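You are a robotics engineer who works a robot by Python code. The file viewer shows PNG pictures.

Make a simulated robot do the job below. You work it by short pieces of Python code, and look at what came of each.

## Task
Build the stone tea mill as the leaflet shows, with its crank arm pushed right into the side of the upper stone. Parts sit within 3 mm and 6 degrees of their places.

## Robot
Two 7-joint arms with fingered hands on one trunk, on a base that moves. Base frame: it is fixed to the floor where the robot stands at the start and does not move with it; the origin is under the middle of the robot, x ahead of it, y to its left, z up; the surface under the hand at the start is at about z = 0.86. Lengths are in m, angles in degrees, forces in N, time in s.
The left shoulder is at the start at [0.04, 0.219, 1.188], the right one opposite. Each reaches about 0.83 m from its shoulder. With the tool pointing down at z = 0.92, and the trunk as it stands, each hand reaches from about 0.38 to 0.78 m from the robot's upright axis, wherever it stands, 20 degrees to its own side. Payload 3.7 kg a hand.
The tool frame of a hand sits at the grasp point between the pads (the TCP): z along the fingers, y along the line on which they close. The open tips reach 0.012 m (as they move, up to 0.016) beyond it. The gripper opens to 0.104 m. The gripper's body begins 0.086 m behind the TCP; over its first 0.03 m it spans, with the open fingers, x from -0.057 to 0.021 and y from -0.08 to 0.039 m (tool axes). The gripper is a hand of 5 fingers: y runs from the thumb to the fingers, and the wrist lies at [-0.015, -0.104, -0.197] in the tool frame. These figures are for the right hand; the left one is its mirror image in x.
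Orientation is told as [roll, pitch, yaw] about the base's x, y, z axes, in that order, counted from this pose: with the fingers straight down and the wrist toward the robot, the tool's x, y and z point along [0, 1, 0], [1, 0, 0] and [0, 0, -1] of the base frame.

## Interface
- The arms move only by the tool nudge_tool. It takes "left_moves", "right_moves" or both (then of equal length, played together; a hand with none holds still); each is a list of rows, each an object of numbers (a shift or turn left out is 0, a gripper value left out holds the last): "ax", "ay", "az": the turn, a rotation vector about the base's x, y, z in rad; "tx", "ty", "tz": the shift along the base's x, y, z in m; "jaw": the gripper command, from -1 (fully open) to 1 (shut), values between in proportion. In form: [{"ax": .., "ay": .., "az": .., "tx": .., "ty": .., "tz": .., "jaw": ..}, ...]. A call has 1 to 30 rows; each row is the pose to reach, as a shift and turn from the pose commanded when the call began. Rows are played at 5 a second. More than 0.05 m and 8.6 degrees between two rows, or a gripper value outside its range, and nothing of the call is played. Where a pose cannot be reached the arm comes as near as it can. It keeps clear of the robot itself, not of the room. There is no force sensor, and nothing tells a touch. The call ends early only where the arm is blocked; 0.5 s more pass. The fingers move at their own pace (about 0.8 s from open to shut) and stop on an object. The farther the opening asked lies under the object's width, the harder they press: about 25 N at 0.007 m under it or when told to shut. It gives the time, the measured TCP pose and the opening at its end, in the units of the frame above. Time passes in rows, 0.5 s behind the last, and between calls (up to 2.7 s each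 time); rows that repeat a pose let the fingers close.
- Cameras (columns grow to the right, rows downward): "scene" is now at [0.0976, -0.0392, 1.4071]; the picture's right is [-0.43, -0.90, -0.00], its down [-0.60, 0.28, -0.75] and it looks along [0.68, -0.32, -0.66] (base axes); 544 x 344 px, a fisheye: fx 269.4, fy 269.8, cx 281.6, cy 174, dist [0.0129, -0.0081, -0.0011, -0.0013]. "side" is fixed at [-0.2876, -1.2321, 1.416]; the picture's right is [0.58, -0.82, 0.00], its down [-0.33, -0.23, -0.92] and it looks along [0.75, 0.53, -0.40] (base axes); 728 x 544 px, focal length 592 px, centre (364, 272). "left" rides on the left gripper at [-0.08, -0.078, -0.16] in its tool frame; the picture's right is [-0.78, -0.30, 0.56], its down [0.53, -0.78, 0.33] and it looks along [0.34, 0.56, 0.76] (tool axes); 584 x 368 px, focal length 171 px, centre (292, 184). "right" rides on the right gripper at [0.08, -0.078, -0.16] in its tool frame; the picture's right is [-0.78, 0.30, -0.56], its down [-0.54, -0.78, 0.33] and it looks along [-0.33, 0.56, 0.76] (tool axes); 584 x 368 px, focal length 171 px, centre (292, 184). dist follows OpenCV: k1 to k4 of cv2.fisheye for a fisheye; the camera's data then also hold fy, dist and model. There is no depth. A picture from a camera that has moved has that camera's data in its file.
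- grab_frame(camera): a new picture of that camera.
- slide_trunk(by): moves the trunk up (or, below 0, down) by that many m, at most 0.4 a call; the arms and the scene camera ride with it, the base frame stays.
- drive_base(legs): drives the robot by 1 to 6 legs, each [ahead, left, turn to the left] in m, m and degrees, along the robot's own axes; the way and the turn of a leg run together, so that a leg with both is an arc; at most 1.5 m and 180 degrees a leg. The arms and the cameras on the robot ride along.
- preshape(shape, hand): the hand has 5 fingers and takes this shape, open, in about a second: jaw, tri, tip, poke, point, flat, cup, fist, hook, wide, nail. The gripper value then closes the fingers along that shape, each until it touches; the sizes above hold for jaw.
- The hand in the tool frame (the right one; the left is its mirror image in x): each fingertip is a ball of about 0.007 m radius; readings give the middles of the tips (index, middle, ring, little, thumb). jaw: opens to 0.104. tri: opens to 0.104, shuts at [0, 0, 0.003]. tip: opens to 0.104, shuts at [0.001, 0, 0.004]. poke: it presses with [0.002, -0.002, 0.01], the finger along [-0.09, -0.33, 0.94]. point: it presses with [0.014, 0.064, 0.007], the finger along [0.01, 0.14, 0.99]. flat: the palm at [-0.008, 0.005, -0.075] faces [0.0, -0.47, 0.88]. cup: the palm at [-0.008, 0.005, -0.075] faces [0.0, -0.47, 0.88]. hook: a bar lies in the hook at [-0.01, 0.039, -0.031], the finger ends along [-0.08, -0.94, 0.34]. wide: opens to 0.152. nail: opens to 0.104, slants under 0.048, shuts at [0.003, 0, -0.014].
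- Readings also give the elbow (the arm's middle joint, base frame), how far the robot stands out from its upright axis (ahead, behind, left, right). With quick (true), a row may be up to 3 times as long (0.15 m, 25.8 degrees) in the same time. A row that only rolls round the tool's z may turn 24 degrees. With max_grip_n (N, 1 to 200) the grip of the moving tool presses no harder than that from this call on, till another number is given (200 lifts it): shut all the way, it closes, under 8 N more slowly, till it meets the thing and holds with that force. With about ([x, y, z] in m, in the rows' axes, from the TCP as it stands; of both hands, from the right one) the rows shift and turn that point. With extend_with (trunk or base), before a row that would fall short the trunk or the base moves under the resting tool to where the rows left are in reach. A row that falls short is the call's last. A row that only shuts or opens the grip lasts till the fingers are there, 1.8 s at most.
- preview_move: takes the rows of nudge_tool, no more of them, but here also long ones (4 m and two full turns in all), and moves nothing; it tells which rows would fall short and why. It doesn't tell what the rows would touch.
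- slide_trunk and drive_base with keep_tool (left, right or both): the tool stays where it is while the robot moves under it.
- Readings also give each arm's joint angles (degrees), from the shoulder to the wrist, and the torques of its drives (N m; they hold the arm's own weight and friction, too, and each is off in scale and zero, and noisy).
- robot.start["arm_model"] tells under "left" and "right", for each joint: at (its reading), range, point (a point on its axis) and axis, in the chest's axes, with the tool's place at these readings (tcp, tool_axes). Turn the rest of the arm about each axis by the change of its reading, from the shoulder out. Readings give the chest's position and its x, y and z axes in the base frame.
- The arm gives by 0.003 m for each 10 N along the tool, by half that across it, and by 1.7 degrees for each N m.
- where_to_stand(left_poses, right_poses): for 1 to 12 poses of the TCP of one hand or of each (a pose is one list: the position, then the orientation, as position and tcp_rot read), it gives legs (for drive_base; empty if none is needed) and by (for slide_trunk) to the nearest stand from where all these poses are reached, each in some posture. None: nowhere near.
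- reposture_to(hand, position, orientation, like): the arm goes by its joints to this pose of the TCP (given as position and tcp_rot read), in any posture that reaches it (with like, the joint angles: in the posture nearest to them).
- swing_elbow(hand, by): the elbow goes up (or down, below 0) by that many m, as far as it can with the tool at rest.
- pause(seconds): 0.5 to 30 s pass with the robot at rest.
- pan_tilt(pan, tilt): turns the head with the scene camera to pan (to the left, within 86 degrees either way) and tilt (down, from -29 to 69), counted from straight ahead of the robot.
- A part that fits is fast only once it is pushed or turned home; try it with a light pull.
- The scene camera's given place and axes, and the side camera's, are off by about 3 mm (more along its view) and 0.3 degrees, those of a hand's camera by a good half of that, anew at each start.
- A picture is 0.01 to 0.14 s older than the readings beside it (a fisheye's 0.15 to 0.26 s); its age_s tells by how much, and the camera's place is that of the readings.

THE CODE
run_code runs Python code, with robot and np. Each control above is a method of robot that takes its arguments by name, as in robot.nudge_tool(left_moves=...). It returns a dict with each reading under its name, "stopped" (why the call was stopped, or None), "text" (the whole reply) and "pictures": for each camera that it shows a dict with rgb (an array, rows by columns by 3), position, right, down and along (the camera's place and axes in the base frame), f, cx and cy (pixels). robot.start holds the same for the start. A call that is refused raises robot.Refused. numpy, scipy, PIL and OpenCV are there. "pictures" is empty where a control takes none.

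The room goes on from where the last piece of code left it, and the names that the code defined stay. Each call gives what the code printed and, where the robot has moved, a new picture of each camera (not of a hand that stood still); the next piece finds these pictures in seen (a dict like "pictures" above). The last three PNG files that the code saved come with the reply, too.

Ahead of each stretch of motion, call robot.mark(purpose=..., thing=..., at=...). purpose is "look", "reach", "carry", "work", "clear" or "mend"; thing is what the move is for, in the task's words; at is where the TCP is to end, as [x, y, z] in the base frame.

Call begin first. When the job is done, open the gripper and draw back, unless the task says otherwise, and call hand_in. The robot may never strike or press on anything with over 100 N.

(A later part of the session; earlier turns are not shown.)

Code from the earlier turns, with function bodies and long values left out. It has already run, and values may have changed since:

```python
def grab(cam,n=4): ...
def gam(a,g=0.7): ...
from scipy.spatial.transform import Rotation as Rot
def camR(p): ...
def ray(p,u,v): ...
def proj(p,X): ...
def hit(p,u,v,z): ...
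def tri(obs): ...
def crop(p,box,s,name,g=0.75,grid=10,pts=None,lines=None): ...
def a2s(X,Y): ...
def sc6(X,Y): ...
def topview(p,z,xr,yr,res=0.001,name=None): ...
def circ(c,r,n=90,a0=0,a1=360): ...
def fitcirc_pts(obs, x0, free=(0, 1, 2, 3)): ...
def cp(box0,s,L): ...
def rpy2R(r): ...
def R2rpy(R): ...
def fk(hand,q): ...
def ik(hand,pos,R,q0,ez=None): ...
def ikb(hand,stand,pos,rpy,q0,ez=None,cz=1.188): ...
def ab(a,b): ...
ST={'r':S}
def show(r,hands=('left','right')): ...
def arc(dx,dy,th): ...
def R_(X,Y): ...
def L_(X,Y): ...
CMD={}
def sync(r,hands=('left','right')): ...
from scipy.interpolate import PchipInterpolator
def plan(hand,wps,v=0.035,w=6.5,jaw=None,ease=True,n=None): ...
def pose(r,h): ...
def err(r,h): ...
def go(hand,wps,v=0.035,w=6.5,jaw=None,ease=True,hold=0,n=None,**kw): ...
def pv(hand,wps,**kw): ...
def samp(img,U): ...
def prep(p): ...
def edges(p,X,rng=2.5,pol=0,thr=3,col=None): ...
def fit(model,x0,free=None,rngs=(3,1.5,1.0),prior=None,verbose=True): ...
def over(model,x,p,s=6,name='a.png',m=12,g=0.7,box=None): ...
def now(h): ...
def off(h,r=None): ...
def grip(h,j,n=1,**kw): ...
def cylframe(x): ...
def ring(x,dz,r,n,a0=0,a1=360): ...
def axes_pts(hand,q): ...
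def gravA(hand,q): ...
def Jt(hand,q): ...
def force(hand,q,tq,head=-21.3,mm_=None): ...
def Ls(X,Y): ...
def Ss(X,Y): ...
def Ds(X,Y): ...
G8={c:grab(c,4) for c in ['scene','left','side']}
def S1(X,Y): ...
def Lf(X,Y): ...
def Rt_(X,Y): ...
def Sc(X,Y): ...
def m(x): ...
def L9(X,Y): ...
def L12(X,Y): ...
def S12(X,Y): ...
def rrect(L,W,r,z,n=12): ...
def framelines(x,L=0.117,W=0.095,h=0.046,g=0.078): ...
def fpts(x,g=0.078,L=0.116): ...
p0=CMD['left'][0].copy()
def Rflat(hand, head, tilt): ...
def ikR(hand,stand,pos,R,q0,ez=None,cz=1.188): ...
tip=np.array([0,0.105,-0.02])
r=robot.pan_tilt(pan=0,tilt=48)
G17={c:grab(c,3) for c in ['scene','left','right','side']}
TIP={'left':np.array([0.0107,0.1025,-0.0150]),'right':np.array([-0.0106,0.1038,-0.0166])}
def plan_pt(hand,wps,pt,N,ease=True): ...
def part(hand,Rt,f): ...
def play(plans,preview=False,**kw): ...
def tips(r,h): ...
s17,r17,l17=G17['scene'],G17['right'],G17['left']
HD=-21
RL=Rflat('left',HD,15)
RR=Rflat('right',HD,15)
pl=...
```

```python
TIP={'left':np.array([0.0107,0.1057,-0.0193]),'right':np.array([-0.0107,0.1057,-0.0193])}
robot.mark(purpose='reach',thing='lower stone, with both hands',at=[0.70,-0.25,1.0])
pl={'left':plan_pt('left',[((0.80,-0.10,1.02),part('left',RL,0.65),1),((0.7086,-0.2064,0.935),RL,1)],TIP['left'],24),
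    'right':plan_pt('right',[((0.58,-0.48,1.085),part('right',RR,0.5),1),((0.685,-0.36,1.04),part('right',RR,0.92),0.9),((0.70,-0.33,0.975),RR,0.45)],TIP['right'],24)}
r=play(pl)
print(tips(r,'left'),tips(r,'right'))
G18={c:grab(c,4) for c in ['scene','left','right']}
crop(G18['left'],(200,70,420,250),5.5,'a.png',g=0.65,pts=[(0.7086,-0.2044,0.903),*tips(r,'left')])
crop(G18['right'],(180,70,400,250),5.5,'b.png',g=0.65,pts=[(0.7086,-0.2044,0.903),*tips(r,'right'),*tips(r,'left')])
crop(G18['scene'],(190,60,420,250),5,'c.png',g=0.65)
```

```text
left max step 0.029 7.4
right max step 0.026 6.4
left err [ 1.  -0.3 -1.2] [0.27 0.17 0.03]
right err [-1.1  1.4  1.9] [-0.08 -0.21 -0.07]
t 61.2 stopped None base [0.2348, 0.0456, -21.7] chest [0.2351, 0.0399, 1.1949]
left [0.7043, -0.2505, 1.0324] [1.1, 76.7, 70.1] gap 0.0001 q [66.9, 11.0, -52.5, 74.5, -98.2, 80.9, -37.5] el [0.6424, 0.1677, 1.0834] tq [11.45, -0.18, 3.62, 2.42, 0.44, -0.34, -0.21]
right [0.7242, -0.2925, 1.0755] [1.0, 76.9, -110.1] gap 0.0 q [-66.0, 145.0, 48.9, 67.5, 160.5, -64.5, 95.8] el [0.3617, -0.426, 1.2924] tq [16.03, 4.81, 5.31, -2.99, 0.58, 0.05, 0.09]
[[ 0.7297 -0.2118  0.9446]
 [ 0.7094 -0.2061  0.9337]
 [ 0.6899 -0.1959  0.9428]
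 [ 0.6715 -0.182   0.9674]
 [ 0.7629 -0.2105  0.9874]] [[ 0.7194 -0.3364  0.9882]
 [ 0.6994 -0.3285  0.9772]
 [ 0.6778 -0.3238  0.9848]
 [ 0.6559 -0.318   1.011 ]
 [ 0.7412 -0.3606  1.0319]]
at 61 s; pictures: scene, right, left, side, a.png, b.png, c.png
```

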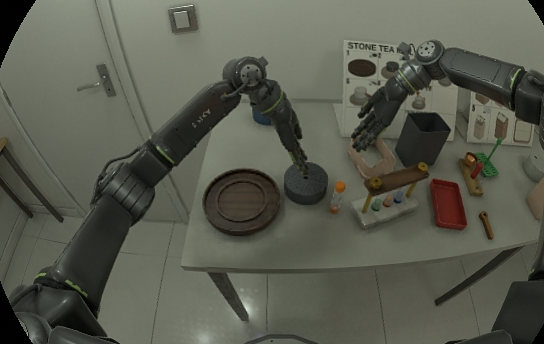

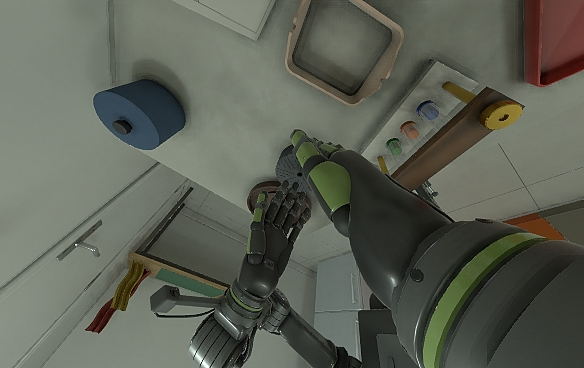

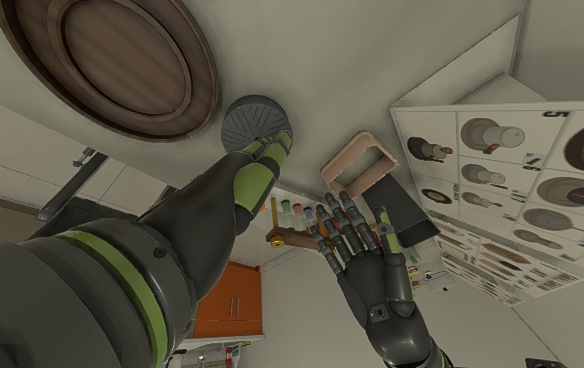

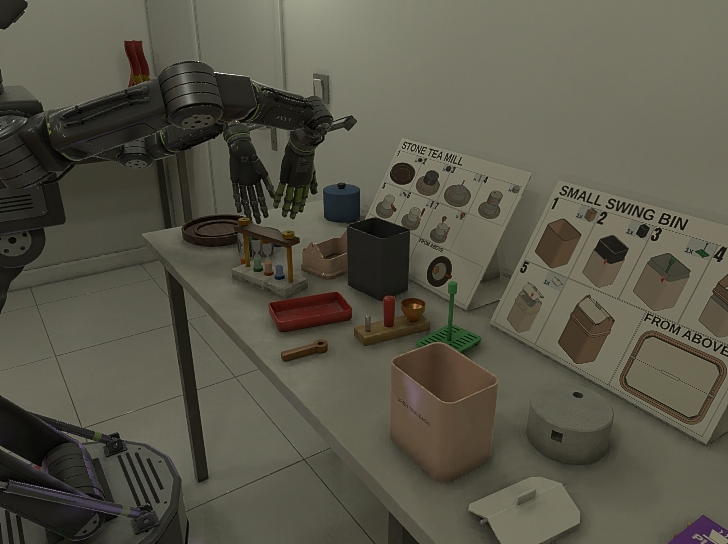

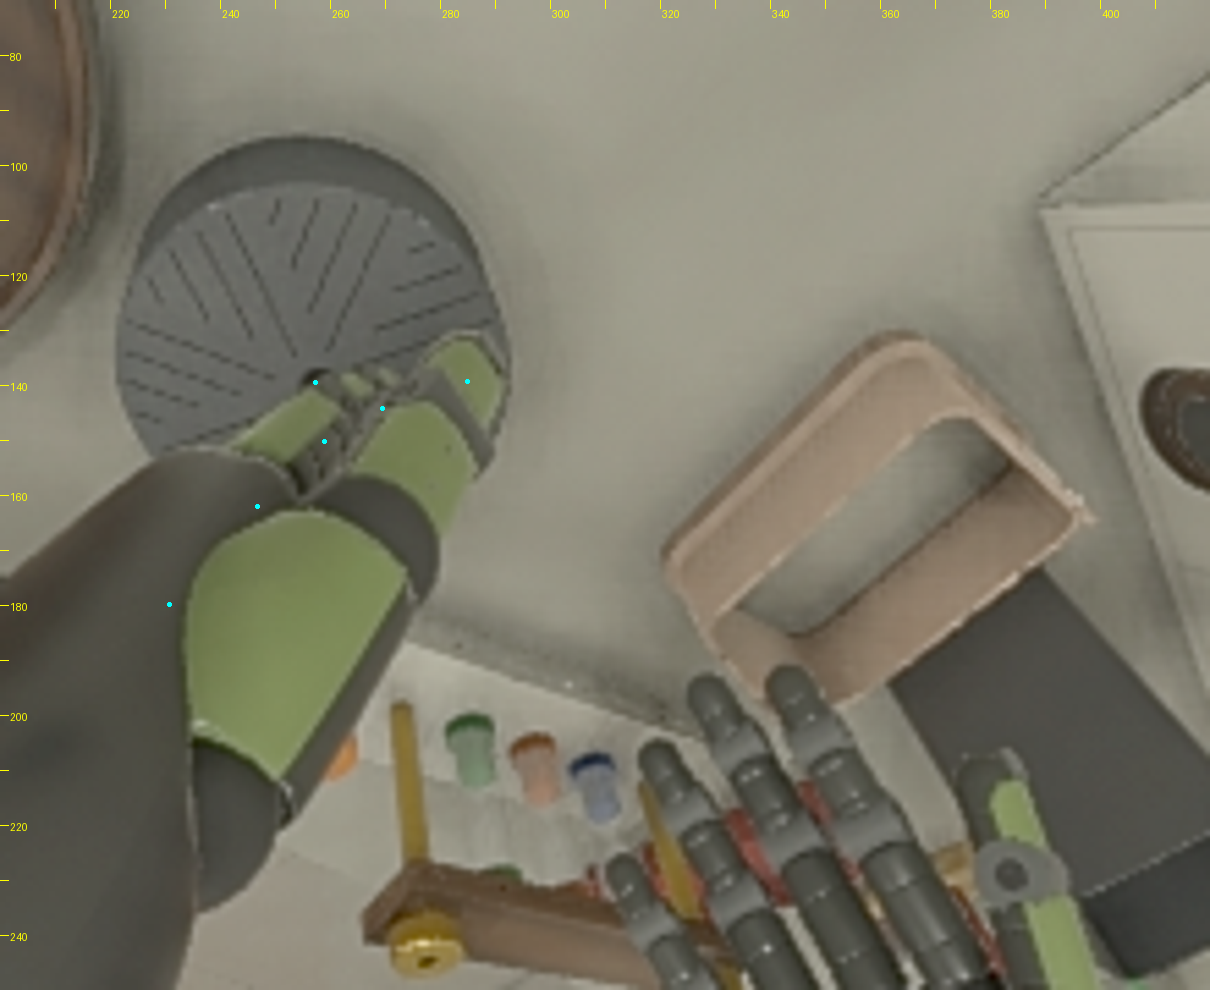

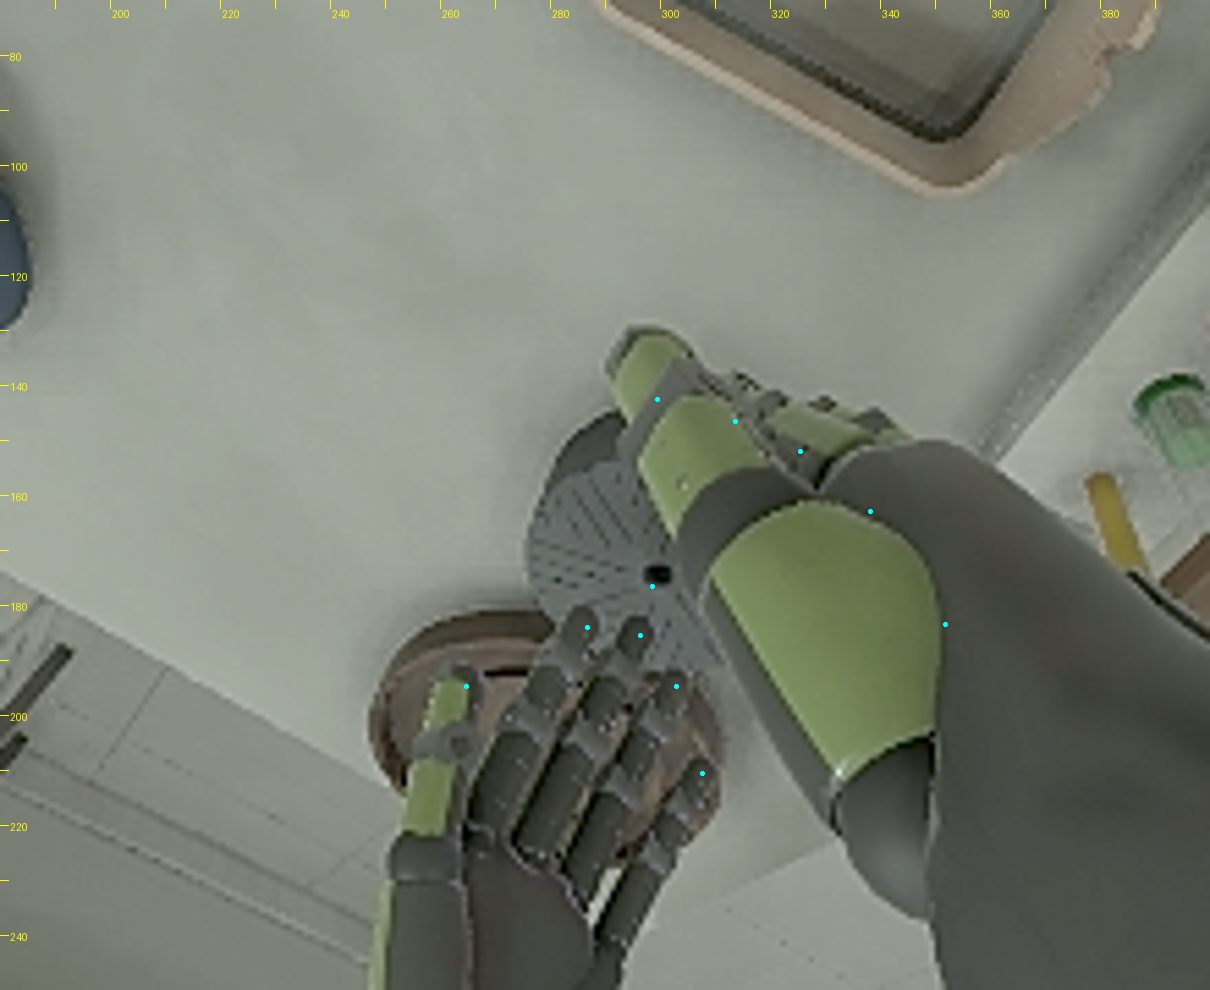

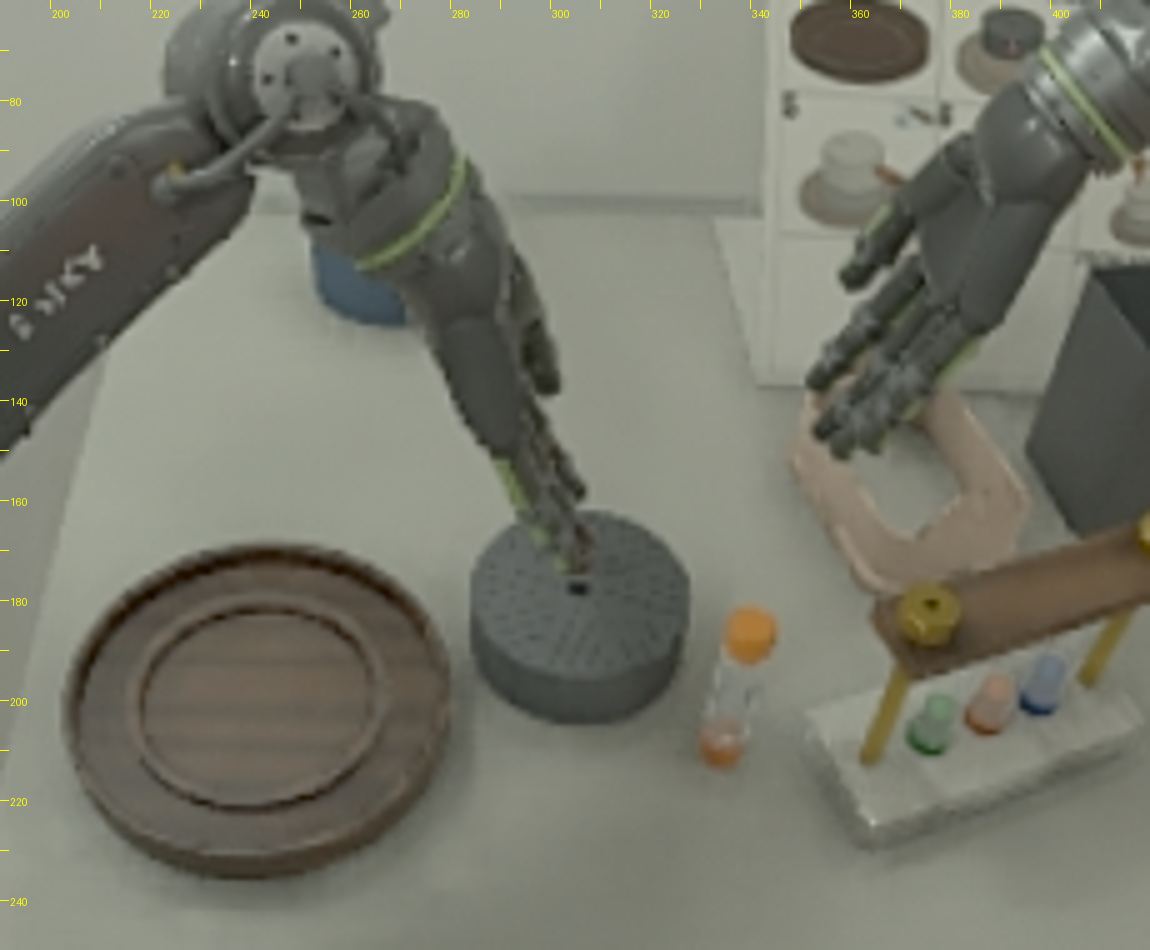

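```python
r=ST['r']; print(r['text'][r['text'].find('right_elbow'):])
stand=[0.235,0.040,-21.7]; cz=1.195
Rb=Rot.from_euler('z',stand[2],degrees=True).as_matrix(); ob=np.array([stand[0],stand[1],cz])
def wfk(hand,q):
    p,Rm,pts=fk(hand,q); return Rb@p+ob,Rb@Rm,pts@Rb.T+ob
def wik(hand,pos,R,q0,ez=None):
    q,e,el=ik(hand,Rb.T@(np.array(pos)-ob),Rb.T@R,np.array(q0,float),None if ez is None else ez-cz); return q,e,Rb@el+ob
qc=np.array(r['right_joint angles'])
print(wfk('right',qc)[0])
for pos,Rt in [((0.50,-0.45,1.19),RR),((0.42,-0.52,1.18),part('right',rpy2R([0,0,-40]),0.3)),((0.38,-0.55,1.16),part('right',rpy2R([0,0,-60]),0.5))]:
    qa=qc.copy()
    for f in np.linspace(0.1,1,10):
        qa,e,el=wik('right',CMD['right'][0]*(1-f)+f*np.array(pos),part('right',Rt,f),qa)
    qb,eb,elb=wik('right',pos,Rt,[80,60,-80,80,100,-70,100],1.17)
    print(pos,R2rpy(Rt).round(0),qa.round(0),round(e,3),el.round(2),'->',qb.round(0),round(eb,3),elb.round(2))
    for f in np.linspace(0,1,6):
        p,Rm,pts=wfk('right',qa*(1-f)+qb*f); print('   tcp',p.round(2),'tip',(p+Rm@TIP['right']).round(2),'wrist',pts[5].round(2),'el',pts[3].round(2))
```

```text
right_elbow: [0.3617, -0.426, 1.2924]
left joints allow a turn about the tool's z of: [210.0, -60.0]
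right joints allow a turn about the tool's z of: [0.0, -50.0]
trunk travel left (down, up): [-0.431, 0.04]
robot x, y, heading: [0.2348, 0.0456, -21.7]
stands out: [0.633, 0.32, 0.341, 0.466]
chest position: [0.2351, 0.0399, 1.1949]
chest axes: [[0.9317, -0.3632, -0.0033], [0.3632, 0.9317, 0.001], [0.0028, -0.0021, 1.0]]
head pan, tilt: [0.0, 48.1]
[ 0.7224 -0.2943  1.079 ]
(0.5, -0.45, 1.19) [   0.   77. -111.] [-34. 112.  38.  76. 147. -96.  93.] 0.0 [ 0.16 -0.48  1.3 ] -> [  83.   71.  -52.   76.  123. -112.  110.] 0.0 [ 0.19 -0.49  1.2 ]
   tcp [ 0.5  -0.45  1.19] tip [ 0.47 -0.49  1.09] wrist [ 0.43 -0.6   1.34] el [ 0.16 -0.48  1.3 ]
   tcp [ 0.44 -0.5   1.2 ] tip [ 0.42 -0.53  1.1 ] wrist [ 0.34 -0.64  1.34] el [ 0.11 -0.47  1.27]
   tcp [ 0.42 -0.52  1.18] tip [ 0.39 -0.54  1.08] wrist [ 0.3  -0.66  1.31] el [ 0.09 -0.47  1.23]
   tcp [ 0.42 -0.51  1.16] tip [ 0.4  -0.53  1.06] wrist [ 0.31 -0.66  1.29] el [ 0.1  -0.48  1.19]
   tcp [ 0.46 -0.48  1.16] tip [ 0.43 -0.51  1.06] wrist [ 0.36 -0.64  1.29] el [ 0.14 -0.49  1.18]
   tcp [ 0.5  -0.45  1.19] tip [ 0.47 -0.49  1.09] wrist [ 0.43 -0.6   1.34] el [ 0.19 -0.49  1.2 ]
(0.42, -0.52, 1.18) [ 18.  54. -76.] [ -22.  106.   37.   74.  123. -105.   68.] 0.0 [ 0.13 -0.47  1.28] -> [ 132.   78. -107.   74.  114. -112.   72.] 0.0 [ 0.14 -0.48  1.25]
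   tcp [ 0.42 -0.52  1.18] tip [ 0.42 -0.6   1.1 ] wrist [ 0.37 -0.62  1.37] el [ 0.13 -0.47  1.28]
   tcp [ 0.37 -0.55  1.17] tip [ 0.36 -0.62  1.09] wrist [ 0.3  -0.65  1.36] el [ 0.09 -0.47  1.26]
   tcp [ 0.36 -0.55  1.15] tip [ 0.35 -0.62  1.06] wrist [ 0.27 -0.66  1.32] el [ 0.08 -0.47  1.22]
   tcp [ 0.38 -0.54  1.13] tip [ 0.38 -0.6   1.04] wrist [ 0.3  -0.66  1.3 ] el [ 0.09 -0.48  1.2 ]
   tcp [ 0.41 -0.52  1.14] tip [ 0.41 -0.59  1.06] wrist [ 0.34 -0.65  1.32] el [ 0.12 -0.49  1.21]
   tcp [ 0.42 -0.52  1.18] tip [ 0.42 -0.6   1.1 ] wrist [ 0.37 -0.62  1.37] el [ 0.14 -0.48  1.25]
(0.38, -0.55, 1.16) [ 11.  38. -78.] [  -7.   98.   32.   85.  102. -108.   65.] 0.0 [ 0.1  -0.47  1.25] -> [ 144.   85. -114.   85.   98. -112.   66.] 0.0 [ 0.11 -0.48  1.23]
   tcp [ 0.38 -0.55  1.16] tip [ 0.38 -0.64  1.11] wrist [ 0.33 -0.59  1.37] el [ 0.1  -0.47  1.25]
   tcp [ 0.36 -0.56  1.15] tip [ 0.36 -0.65  1.1 ] wrist [ 0.31 -0.61  1.36] el [ 0.08 -0.47  1.23]
   tcp [ 0.36 -0.56  1.14] tip [ 0.36 -0.65  1.08] wrist [ 0.3  -0.62  1.35] el [ 0.08 -0.47  1.22]
   tcp [ 0.37 -0.55  1.13] tip [ 0.37 -0.64  1.07] wrist [ 0.31 -0.61  1.34] el [ 0.09 -0.48  1.21]
   tcp [ 0.38 -0.55  1.14] tip [ 0.38 -0.64  1.08] wrist [ 0.33 -0.61  1.35] el [ 0.1  -0.48  1.21]
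   tcp [ 0.38 -0.55  1.16] tip [ 0.38 -0.64  1.11] wrist [ 0.33 -0.59  1.37] el [ 0.11 -0.48  1.23]
at 61 s; pictures: none, as the robot has not moved
```

```python
l18,r18,s18=G18['left'],G18['right'],G18['scene']
def m(x): return [(l18,circ(x[:3],0.054,70,-60,140),{}),(l18,circ([x[0],x[1],x[2]-0.04],0.054,40,-20,70),{})]
x=fit(m,[0.7086,-0.2044,0.903]); over(m,x,l18,8,'a.png',m=25)
print(hit(r18,299.4,174.3,0.903), tri([(r18,299.4,174.3),(s18,305.6-1.0,177.6+0.8)]))
def mt(x): return [(s18,circ([x[0],x[1],x[2]],x[3],60,-80,70),{}),(l18,circ([x[0],x[1],x[2]],x[3],60,100,230),{})]
crop(l18,(0,0,240,160),5,'b.png',g=0.55,lines=[circ((0.7177,-0.0435,0.892),0.0917),circ((0.7177,-0.0435,0.884),0.0563)])
```

```text
fit [ 0.7077 -0.2064  0.9025] n 107 mad px 0.20 sd [0.0001 0.0001 0.0004]
[ 0.7091 -0.2115  0.903 ] (array([ 0.7099, -0.2068,  0.8993]), array([-0.77,  0.29,  0.72,  0.57]))
at 61 s; pictures: a.png, b.png
```

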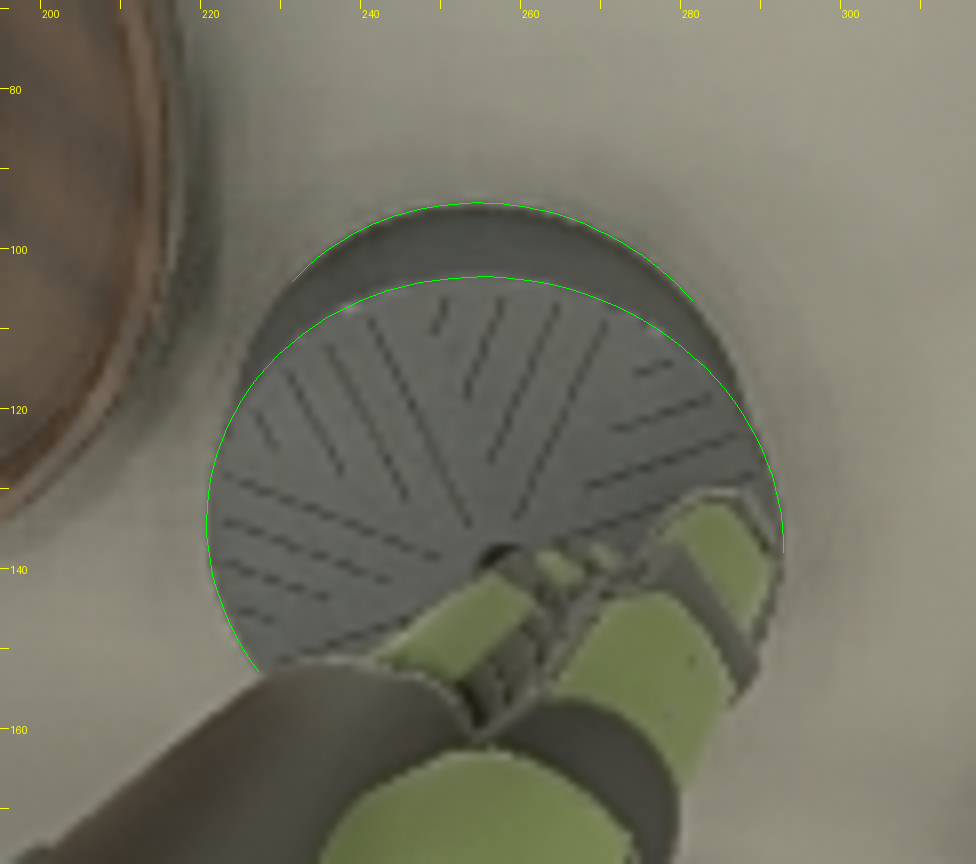

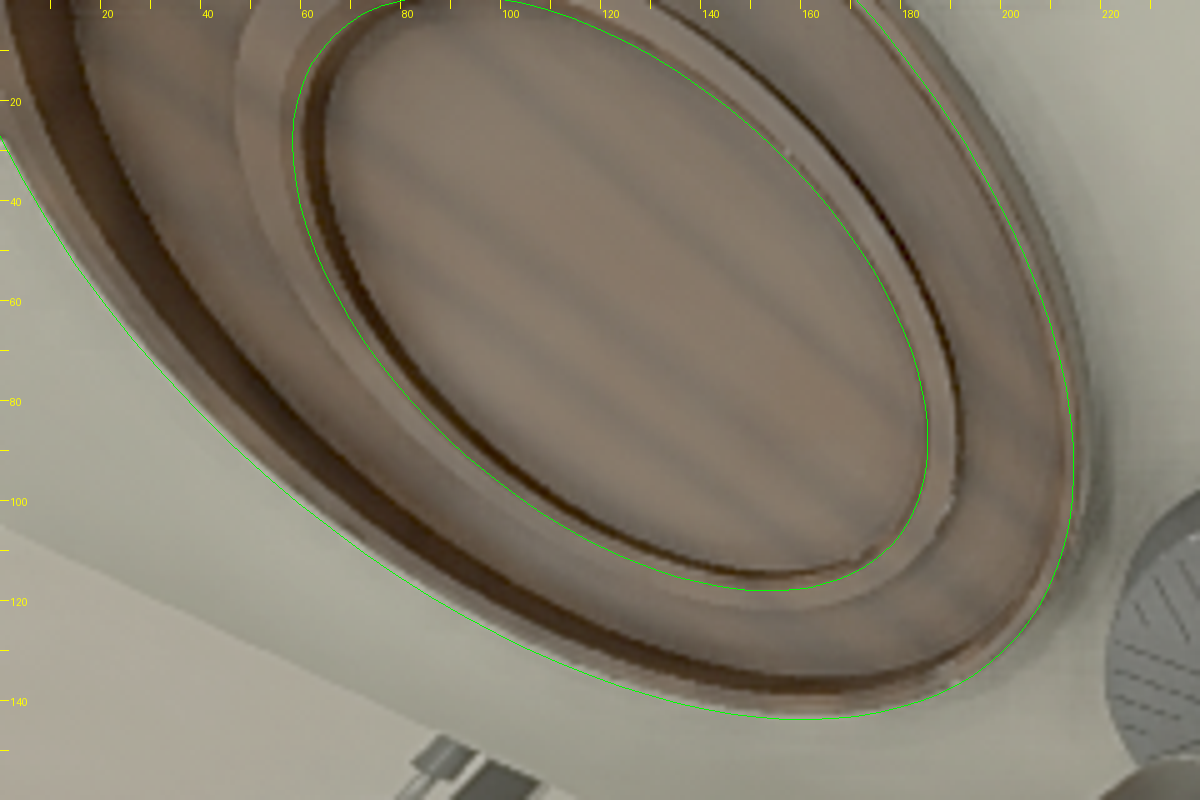

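```python
robot.mark(purpose='mend',thing='lower stone, slid clear of the tray rim',at=[0.722,-0.283,1.004])
p0=CMD['left'][0].copy(); d=np.array([0.7077,-0.2064,0.905])-np.array([0.7094,-0.2061,0.9337])
r=go('left',[(p0+d+[0,0,0.008],None),(p0+d,None)],v=0.007,ease=False)
print(force('left',r['left_joint angles'],r['left_joint torques'],-21.7),tips(r,'left')[1],r['left_fingertips'])
a=grab('right',3); crop(a,(255,130,335,220),10,'a.png',g=0.6)
```

```text
rows 5 err mm/deg [2.7 3.1 3.9] [ 0.6  -0.1   0.01]
t 62.7 stopped None base [0.2348, 0.0457, -21.7] chest [0.2349, 0.0418, 1.1928]
left [0.7043, -0.2474, 1.0088] [0.5, 76.3, 69.5] gap 0.0001 q [64.7, 11.3, -53.8, 73.9, -99.3, 78.9, -39.2] el [0.6347, 0.1711, 1.0711] tq [9.28, -1.2, 1.23, 1.69, 0.19, -0.06, -0.08]
(array([1.1, 2.6, 6.4]), array([ 1.12,  0.59, -0.72, -0.35,  0.17, -0.07, -0.03])) [ 0.7095 -0.2052  0.9118] [[-0.0103, 0.0958, -0.0238], [0.0101, 0.104, -0.0171], [0.0326, 0.0979, -0.0239], [0.0549, 0.0755, -0.0358], [-0.0406, 0.057, -0.0465]]
at 63 s; pictures: scene, left, side, a.png
```

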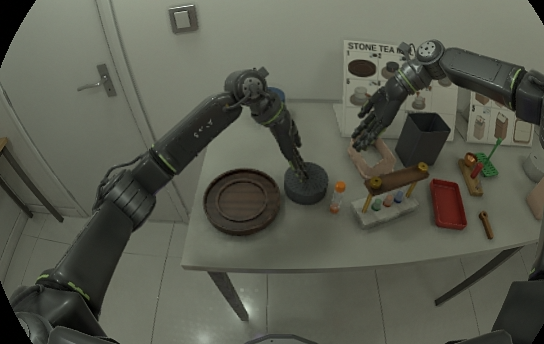

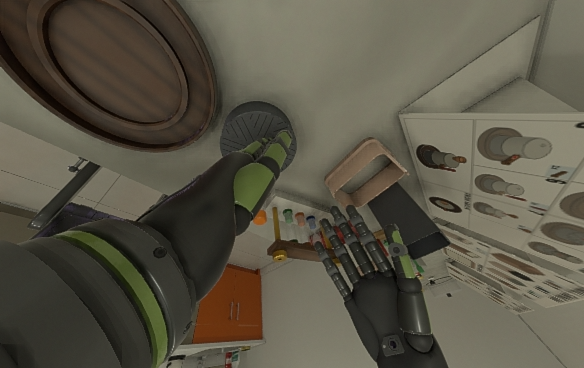

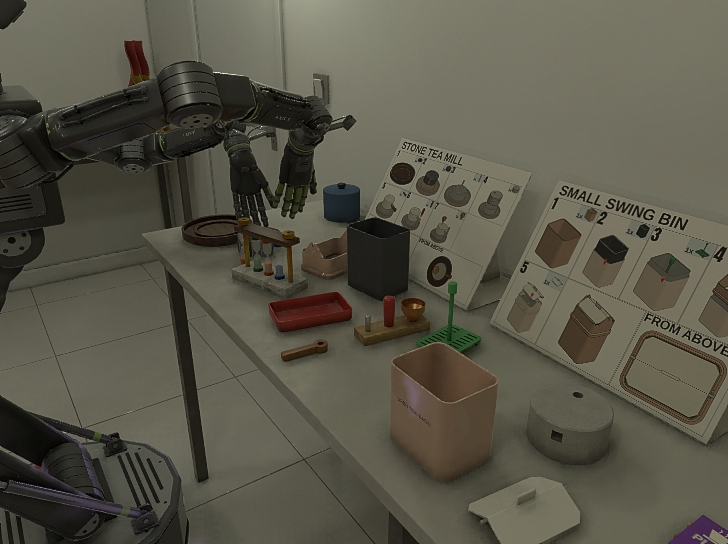

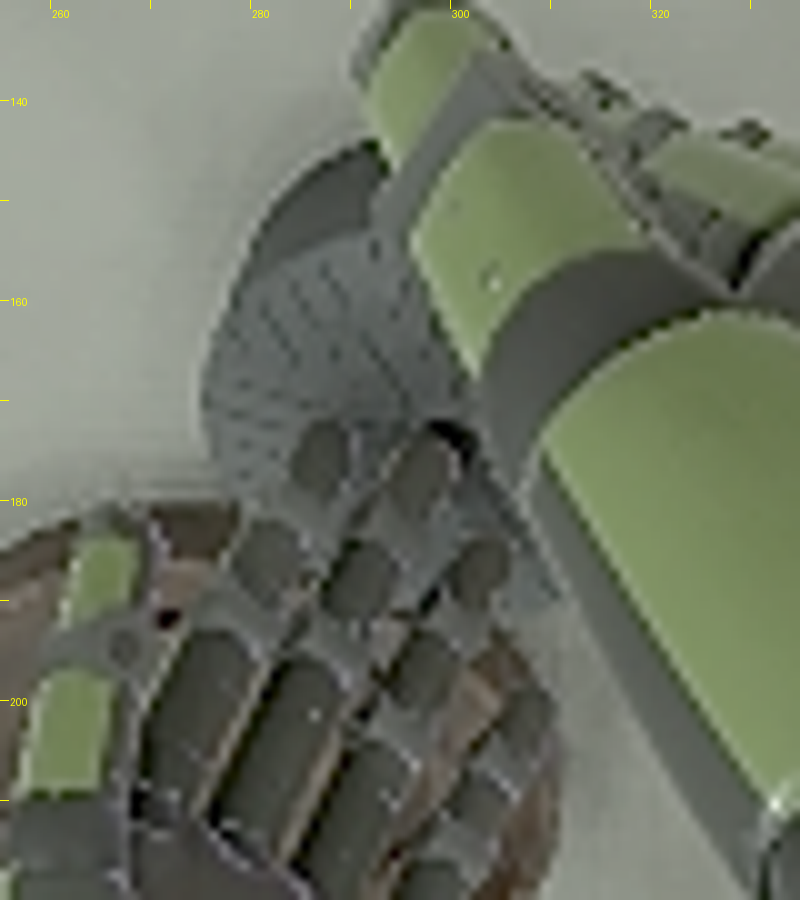

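```python
p0=CMD['left'][0].copy()
r=go('left',[(p0+[0.020,-0.038,0],None)],v=0.008,ease=False)
print(force('left',r['left_joint angles'],r['left_joint torques'],-21.7),tips(r,'left')[1],r['left_fingertips'])
a=grab('left',3)
def m(x): return [(a,circ(x[:3],0.054,70,-60,140),{}),(a,circ([x[0],x[1],x[2]-0.04],0.054,40,-20,70),{})]
t_=tips(r,'left')[1]; x=fit(m,[t_[0]-0.001,t_[1],0.9025],rngs=(5,3,1.5,1)); over(m,x,a,8,'a.png',m=25)
```

```text
rows 6 err mm/deg [1.1 0.1 3. ] [0.88 0.08 0.14]
t 64.6 stopped None base [0.2348, 0.0456, -21.7] chest [0.2349, 0.0415, 1.1928]
left [0.7227, -0.2884, 1.0079] [1.6, 76.1, 70.7] gap 0.0001 q [69.0, 3.5, -54.4, 59.0, -98.9, 77.6, -45.1] el [0.6299, 0.1229, 1.0887] tq [10.62, -1.44, 1.45, 1.36, -0.31, -0.45, -0.25]
(array([-1.3,  3.7,  6.2]), array([ 1.4 , -0.08, -0.71, -0.33,  0.01, -0.01, -0.29])) [ 0.7301 -0.2452  0.9105] [[-0.0103, 0.0958, -0.0238], [0.0078, 0.1049, -0.0184], [0.0326, 0.0979, -0.0239], [0.0549, 0.0755, -0.0358], [-0.0406, 0.057, -0.0465]]
fit [ 0.7131 -0.2473  0.8667] n 31 mad px 0.46 sd [0.0004 0.0002 0.0008]
at 65 s; pictures: scene, left, side, a.png
```

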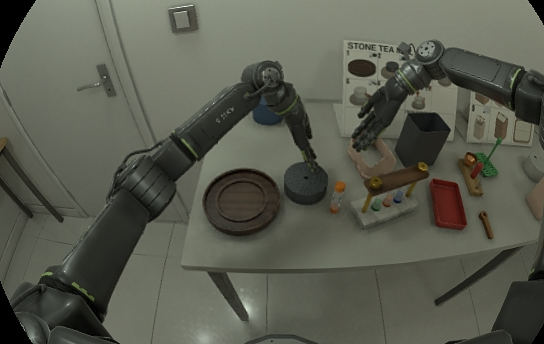

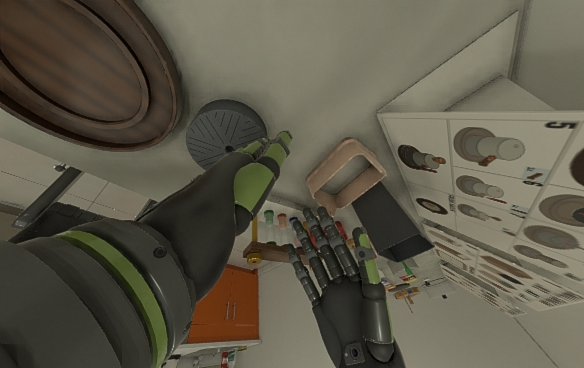

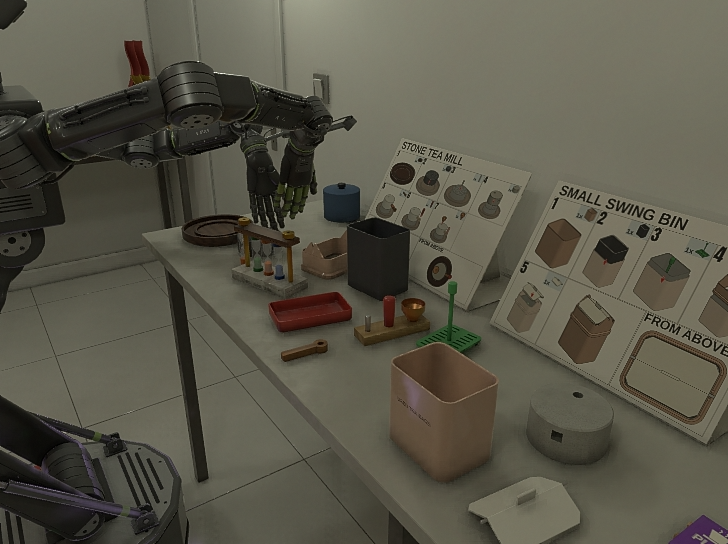

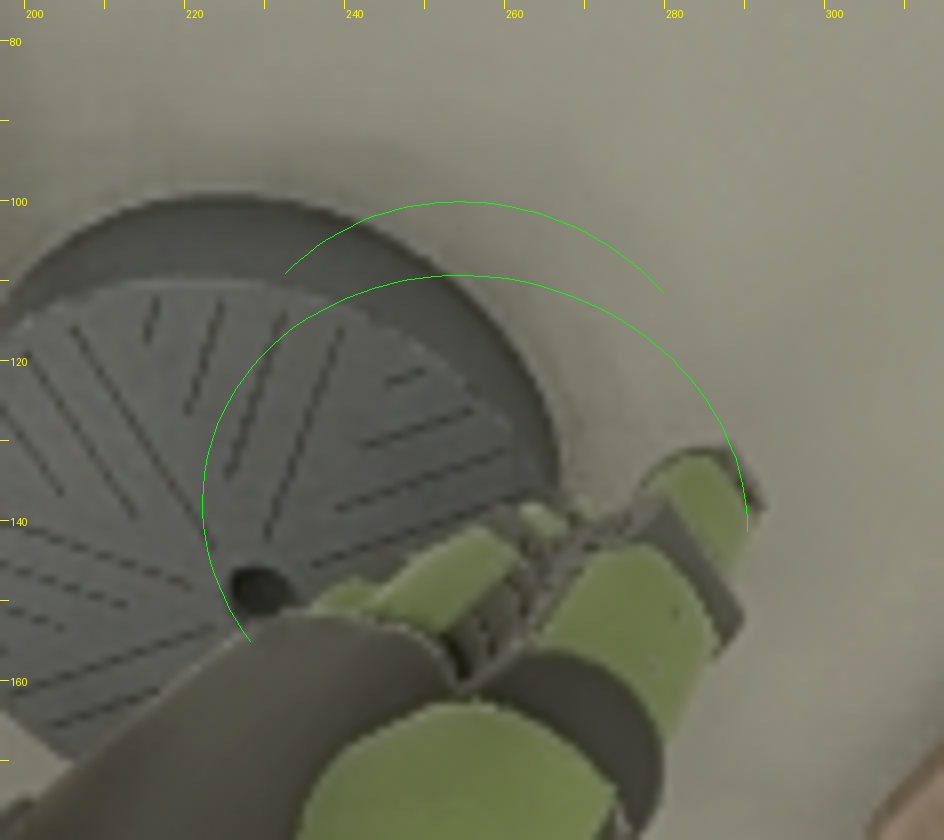

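```python
robot.mark(purpose='mend',thing='lower stone, pushed clear of the tray rim; right arm off its joint limits',at=[0.728,-0.188,1.02])
def tipc(h): return CMD[h][0]+CMD[h][1]@TIP[h]
tl=tipc('left'); print(tl)
SC=np.array([0.7077,-0.2064]); u=np.array([np.cos(np.radians(66)),np.sin(np.radians(66))])
hov=np.r_[SC+0.0655*u,0.922]
pl={'left':plan_pt('left',[(tl+[0,0.003,0.02],None,1),(hov+[0,-0.02,0.006],None,1.5),(hov,None,1)],TIP['left'],14),
    'right':plan_pt('right',[((0.675,-0.355,1.045),None,0.8),((0.56,-0.44,1.06),None,1.2),((0.47,-0.50,1.06),None,1)],TIP['right'],14)}
if play(pl,preview=True):
    r=play(pl)
    qb,eb,elb=wik('right',CMD['right'][0],RR,[80,60,-80,80,100,-70,100],1.17); print(qb,eb,elb)
    qa=np.array(r['right_joint angles'])
    for f in np.linspace(0,1,6):
        p,Rm,pts=wfk('right',qa*(1-f)+qb*f); print('   tcp',p.round(2),'tip',(p+Rm@TIP['right']).round(2),'el',pts[3].round(2))
```

```text
[ 0.7269 -0.2447  0.9063]
left max step 0.019 0.0
right max step 0.033 0.0
every row is in reach
left fingertips at the last pose, as now bent (base frame): [[0.756, -0.152, 0.933], [0.737, -0.148, 0.923], [0.715, -0.136, 0.931], [0.697, -0.122, 0.955], [0.788, -0.15, 0.976]]
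right fingertips at the last pose, as now bent (base frame): [[0.49, -0.507, 1.073], [0.469, -0.499, 1.06], [0.448, -0.494, 1.069], [0.426, -0.49, 1.095], [0.511, -0.531, 1.115]]
left err [2.1 0.1 0.6] [ 0.08 -0.06  0.2 ]
right err [-1.5  1.9 -0.4] [ 0.02 -0.25 -0.07]
t 67.7 stopped None base [0.2348, 0.0456, -21.7] chest [0.2325, 0.0405, 1.1936]
left [0.7311, -0.1902, 1.0212] [-0.1, 76.8, 69.1] gap 0.0001 q [63.4, 19.5, -49.4, 78.3, -95.3, 82.8, -42.7] el [0.6399, 0.2189, 1.0708] tq [11.09, 0.91, 3.18, 2.57, 0.55, -0.35, -0.2]
right [0.4938, -0.462, 1.1582] [1.0, 77.0, -110.1] gap 0.0 q [-40.6, 107.1, 46.3, 76.6, 141.7, -95.8, 93.5] el [0.1575, -0.4865, 1.2659] tq [9.48, 12.11, 5.88, -1.05, 0.58, 0.03, 0.04]
[  72.5183   71.2419  -43.5468   75.0077  119.4655 -112.      106.2943] 6.550597657891022e-06 [ 0.1877 -0.4926  1.1763]
   tcp [ 0.49 -0.46  1.16] tip [ 0.47 -0.5   1.06] el [ 0.16 -0.48  1.27]
   tcp [ 0.44 -0.5   1.17] tip [ 0.42 -0.54  1.07] el [ 0.11 -0.48  1.25]
   tcp [ 0.42 -0.52  1.16] tip [ 0.39 -0.55  1.06] el [ 0.09 -0.48  1.22]
   tcp [ 0.43 -0.52  1.14] tip [ 0.4  -0.54  1.04] el [ 0.1  -0.48  1.18]
   tcp [ 0.46 -0.49  1.14] tip [ 0.43 -0.52  1.04] el [ 0.14 -0.49  1.16]
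   tcp [ 0.5  -0.46  1.16] tip [ 0.47 -0.5   1.06] el [ 0.19 -0.49  1.18]
at 68 s; pictures: scene, right, left, side
```

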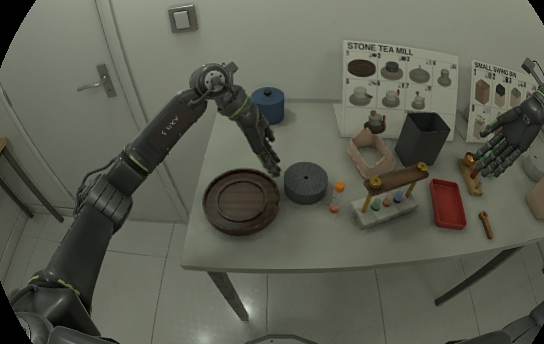

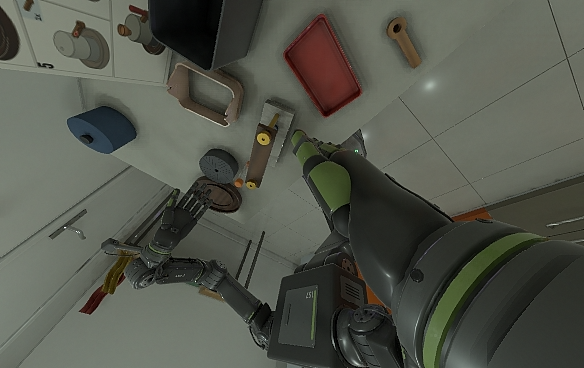

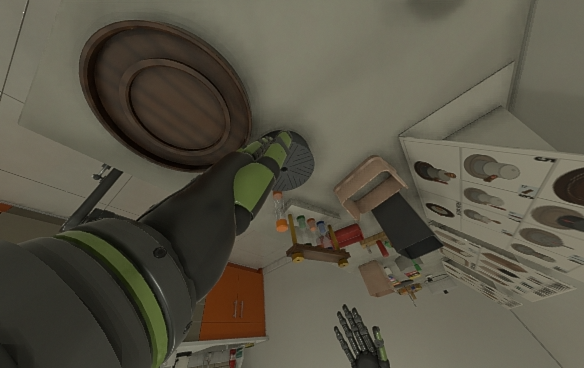

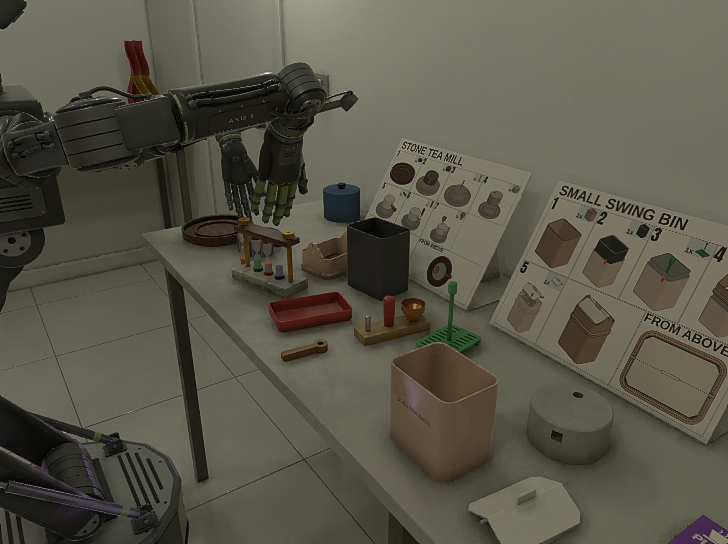

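```python
qb,eb,elb=wik('right',CMD['right'][0],RR,[80,60,-80,80,100,-70,100],1.21); print(qb)
r=robot.reposture_to(hand='right',position=[float(v) for v in CMD['right'][0]],orientation=[float(v) for v in R2rpy(RR)],like=[float(v) for v in qb])
ST['r']=r; show(r); print(err(r,'right'),err(r,'left'))
l19=grab('left',5); s19=grab('scene',5)
def traymodel(p,x,arcs):
    c=x[:2]; out=[]
    for (z,rad,a0,a1) in arcs: out.append((p,circ([c[0],c[1],z],rad,max(12,int((a1-a0)/3)),a0,a1),{}))
    return out
crop(l19,(70,10,330,200),4.6,'a.png',g=0.55,lines=[circ((0.7177,-0.0435,0.892),0.0917),circ((0.7177,-0.0435,0.884),0.0563),circ((0.7077,-0.2064,0.9025),0.054)],pts=tips(r,'left'))
print(tips(r,'left'))
```

```text
[  94.3781   75.0698  -74.6951   74.9957  127.7223 -105.4049  101.663 ]
t 72.5 stopped None base [0.2348, 0.0456, -21.7] chest [0.2345, 0.041, 1.1946]
left [0.731, -0.1904, 1.0212] [-0.1, 76.8, 69.1] gap 0.0001 q [63.4, 19.4, -49.3, 78.4, -95.4, 83.0, -42.6] el [0.6432, 0.2141, 1.0698] tq [11.27, 0.56, 3.87, 2.32, 0.53, -0.26, -0.09]
right [0.4949, -0.4652, 1.1589] [-0.8, 76.8, -111.8] gap 0.0 q [89.9, 75.1, -67.6, 75.7, 126.2, -106.9, 103.7] el [0.1733, -0.4925, 1.1993] tq [9.17, 2.52, 6.07, 1.08, 0.65, 0.33, 0.1]
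(array([-0.4, -1.3,  0.3]), array([-0.02,  0.2 , -0.02])) (array([ 2. , -0.1,  0.6]), array([ 0.08, -0.06,  0.2 ]))
[[ 0.7567 -0.152   0.9334]
 [ 0.7361 -0.1456  0.9227]
 [ 0.7168 -0.1362  0.9313]
 [ 0.6982 -0.1222  0.9558]
 [ 0.7897 -0.1503  0.9763]]
at 73 s; pictures: scene, side, a.png
```

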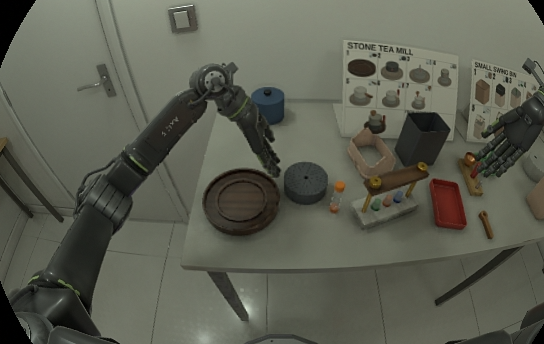

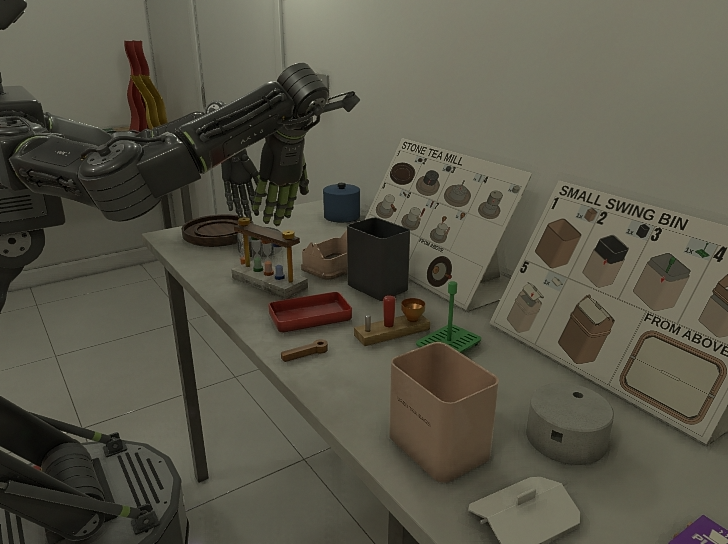

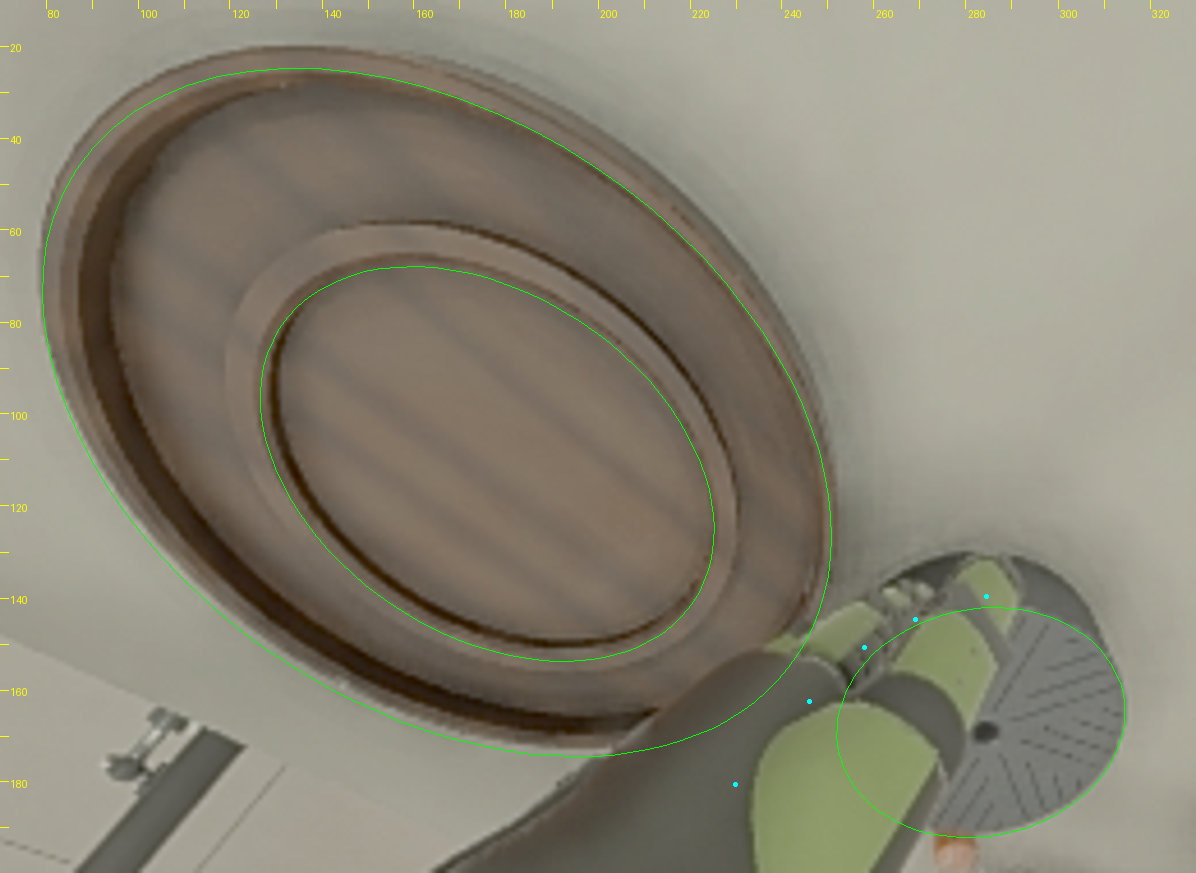

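```python
def shifted(p,d,w=None):
    prep(p); q=dict(p); q['position']=np.array(p['position'])+d
    if w is not None:
        Rw=Rot.from_rotvec(w).as_matrix()
        for k in ('right','down','along'): q[k]=Rw@p[k]
    return q
crop(l19,(70,10,260,185),6.5,'a.png',g=0.5)
crop(G8['left'],(270,155,415,305),8,'b.png',g=0.5)
for nm,p in [('l19',l19),('l8',G8['left']),('l18',l18)]:
    d=p['position'][:2]-[0.718,-0.0435]; print(nm,p['position'],np.degrees(np.arctan2(d[1],d[0])))
```

```text
l19 [ 0.8555 -0.0904  1.1328] -18.834042269207266
l8 [ 0.6479 -0.1198  1.1184] -132.57498845170656
l18 [ 0.8295 -0.1499  1.1457] -43.659223793917825
at 73 s; pictures: a.png, b.png
```

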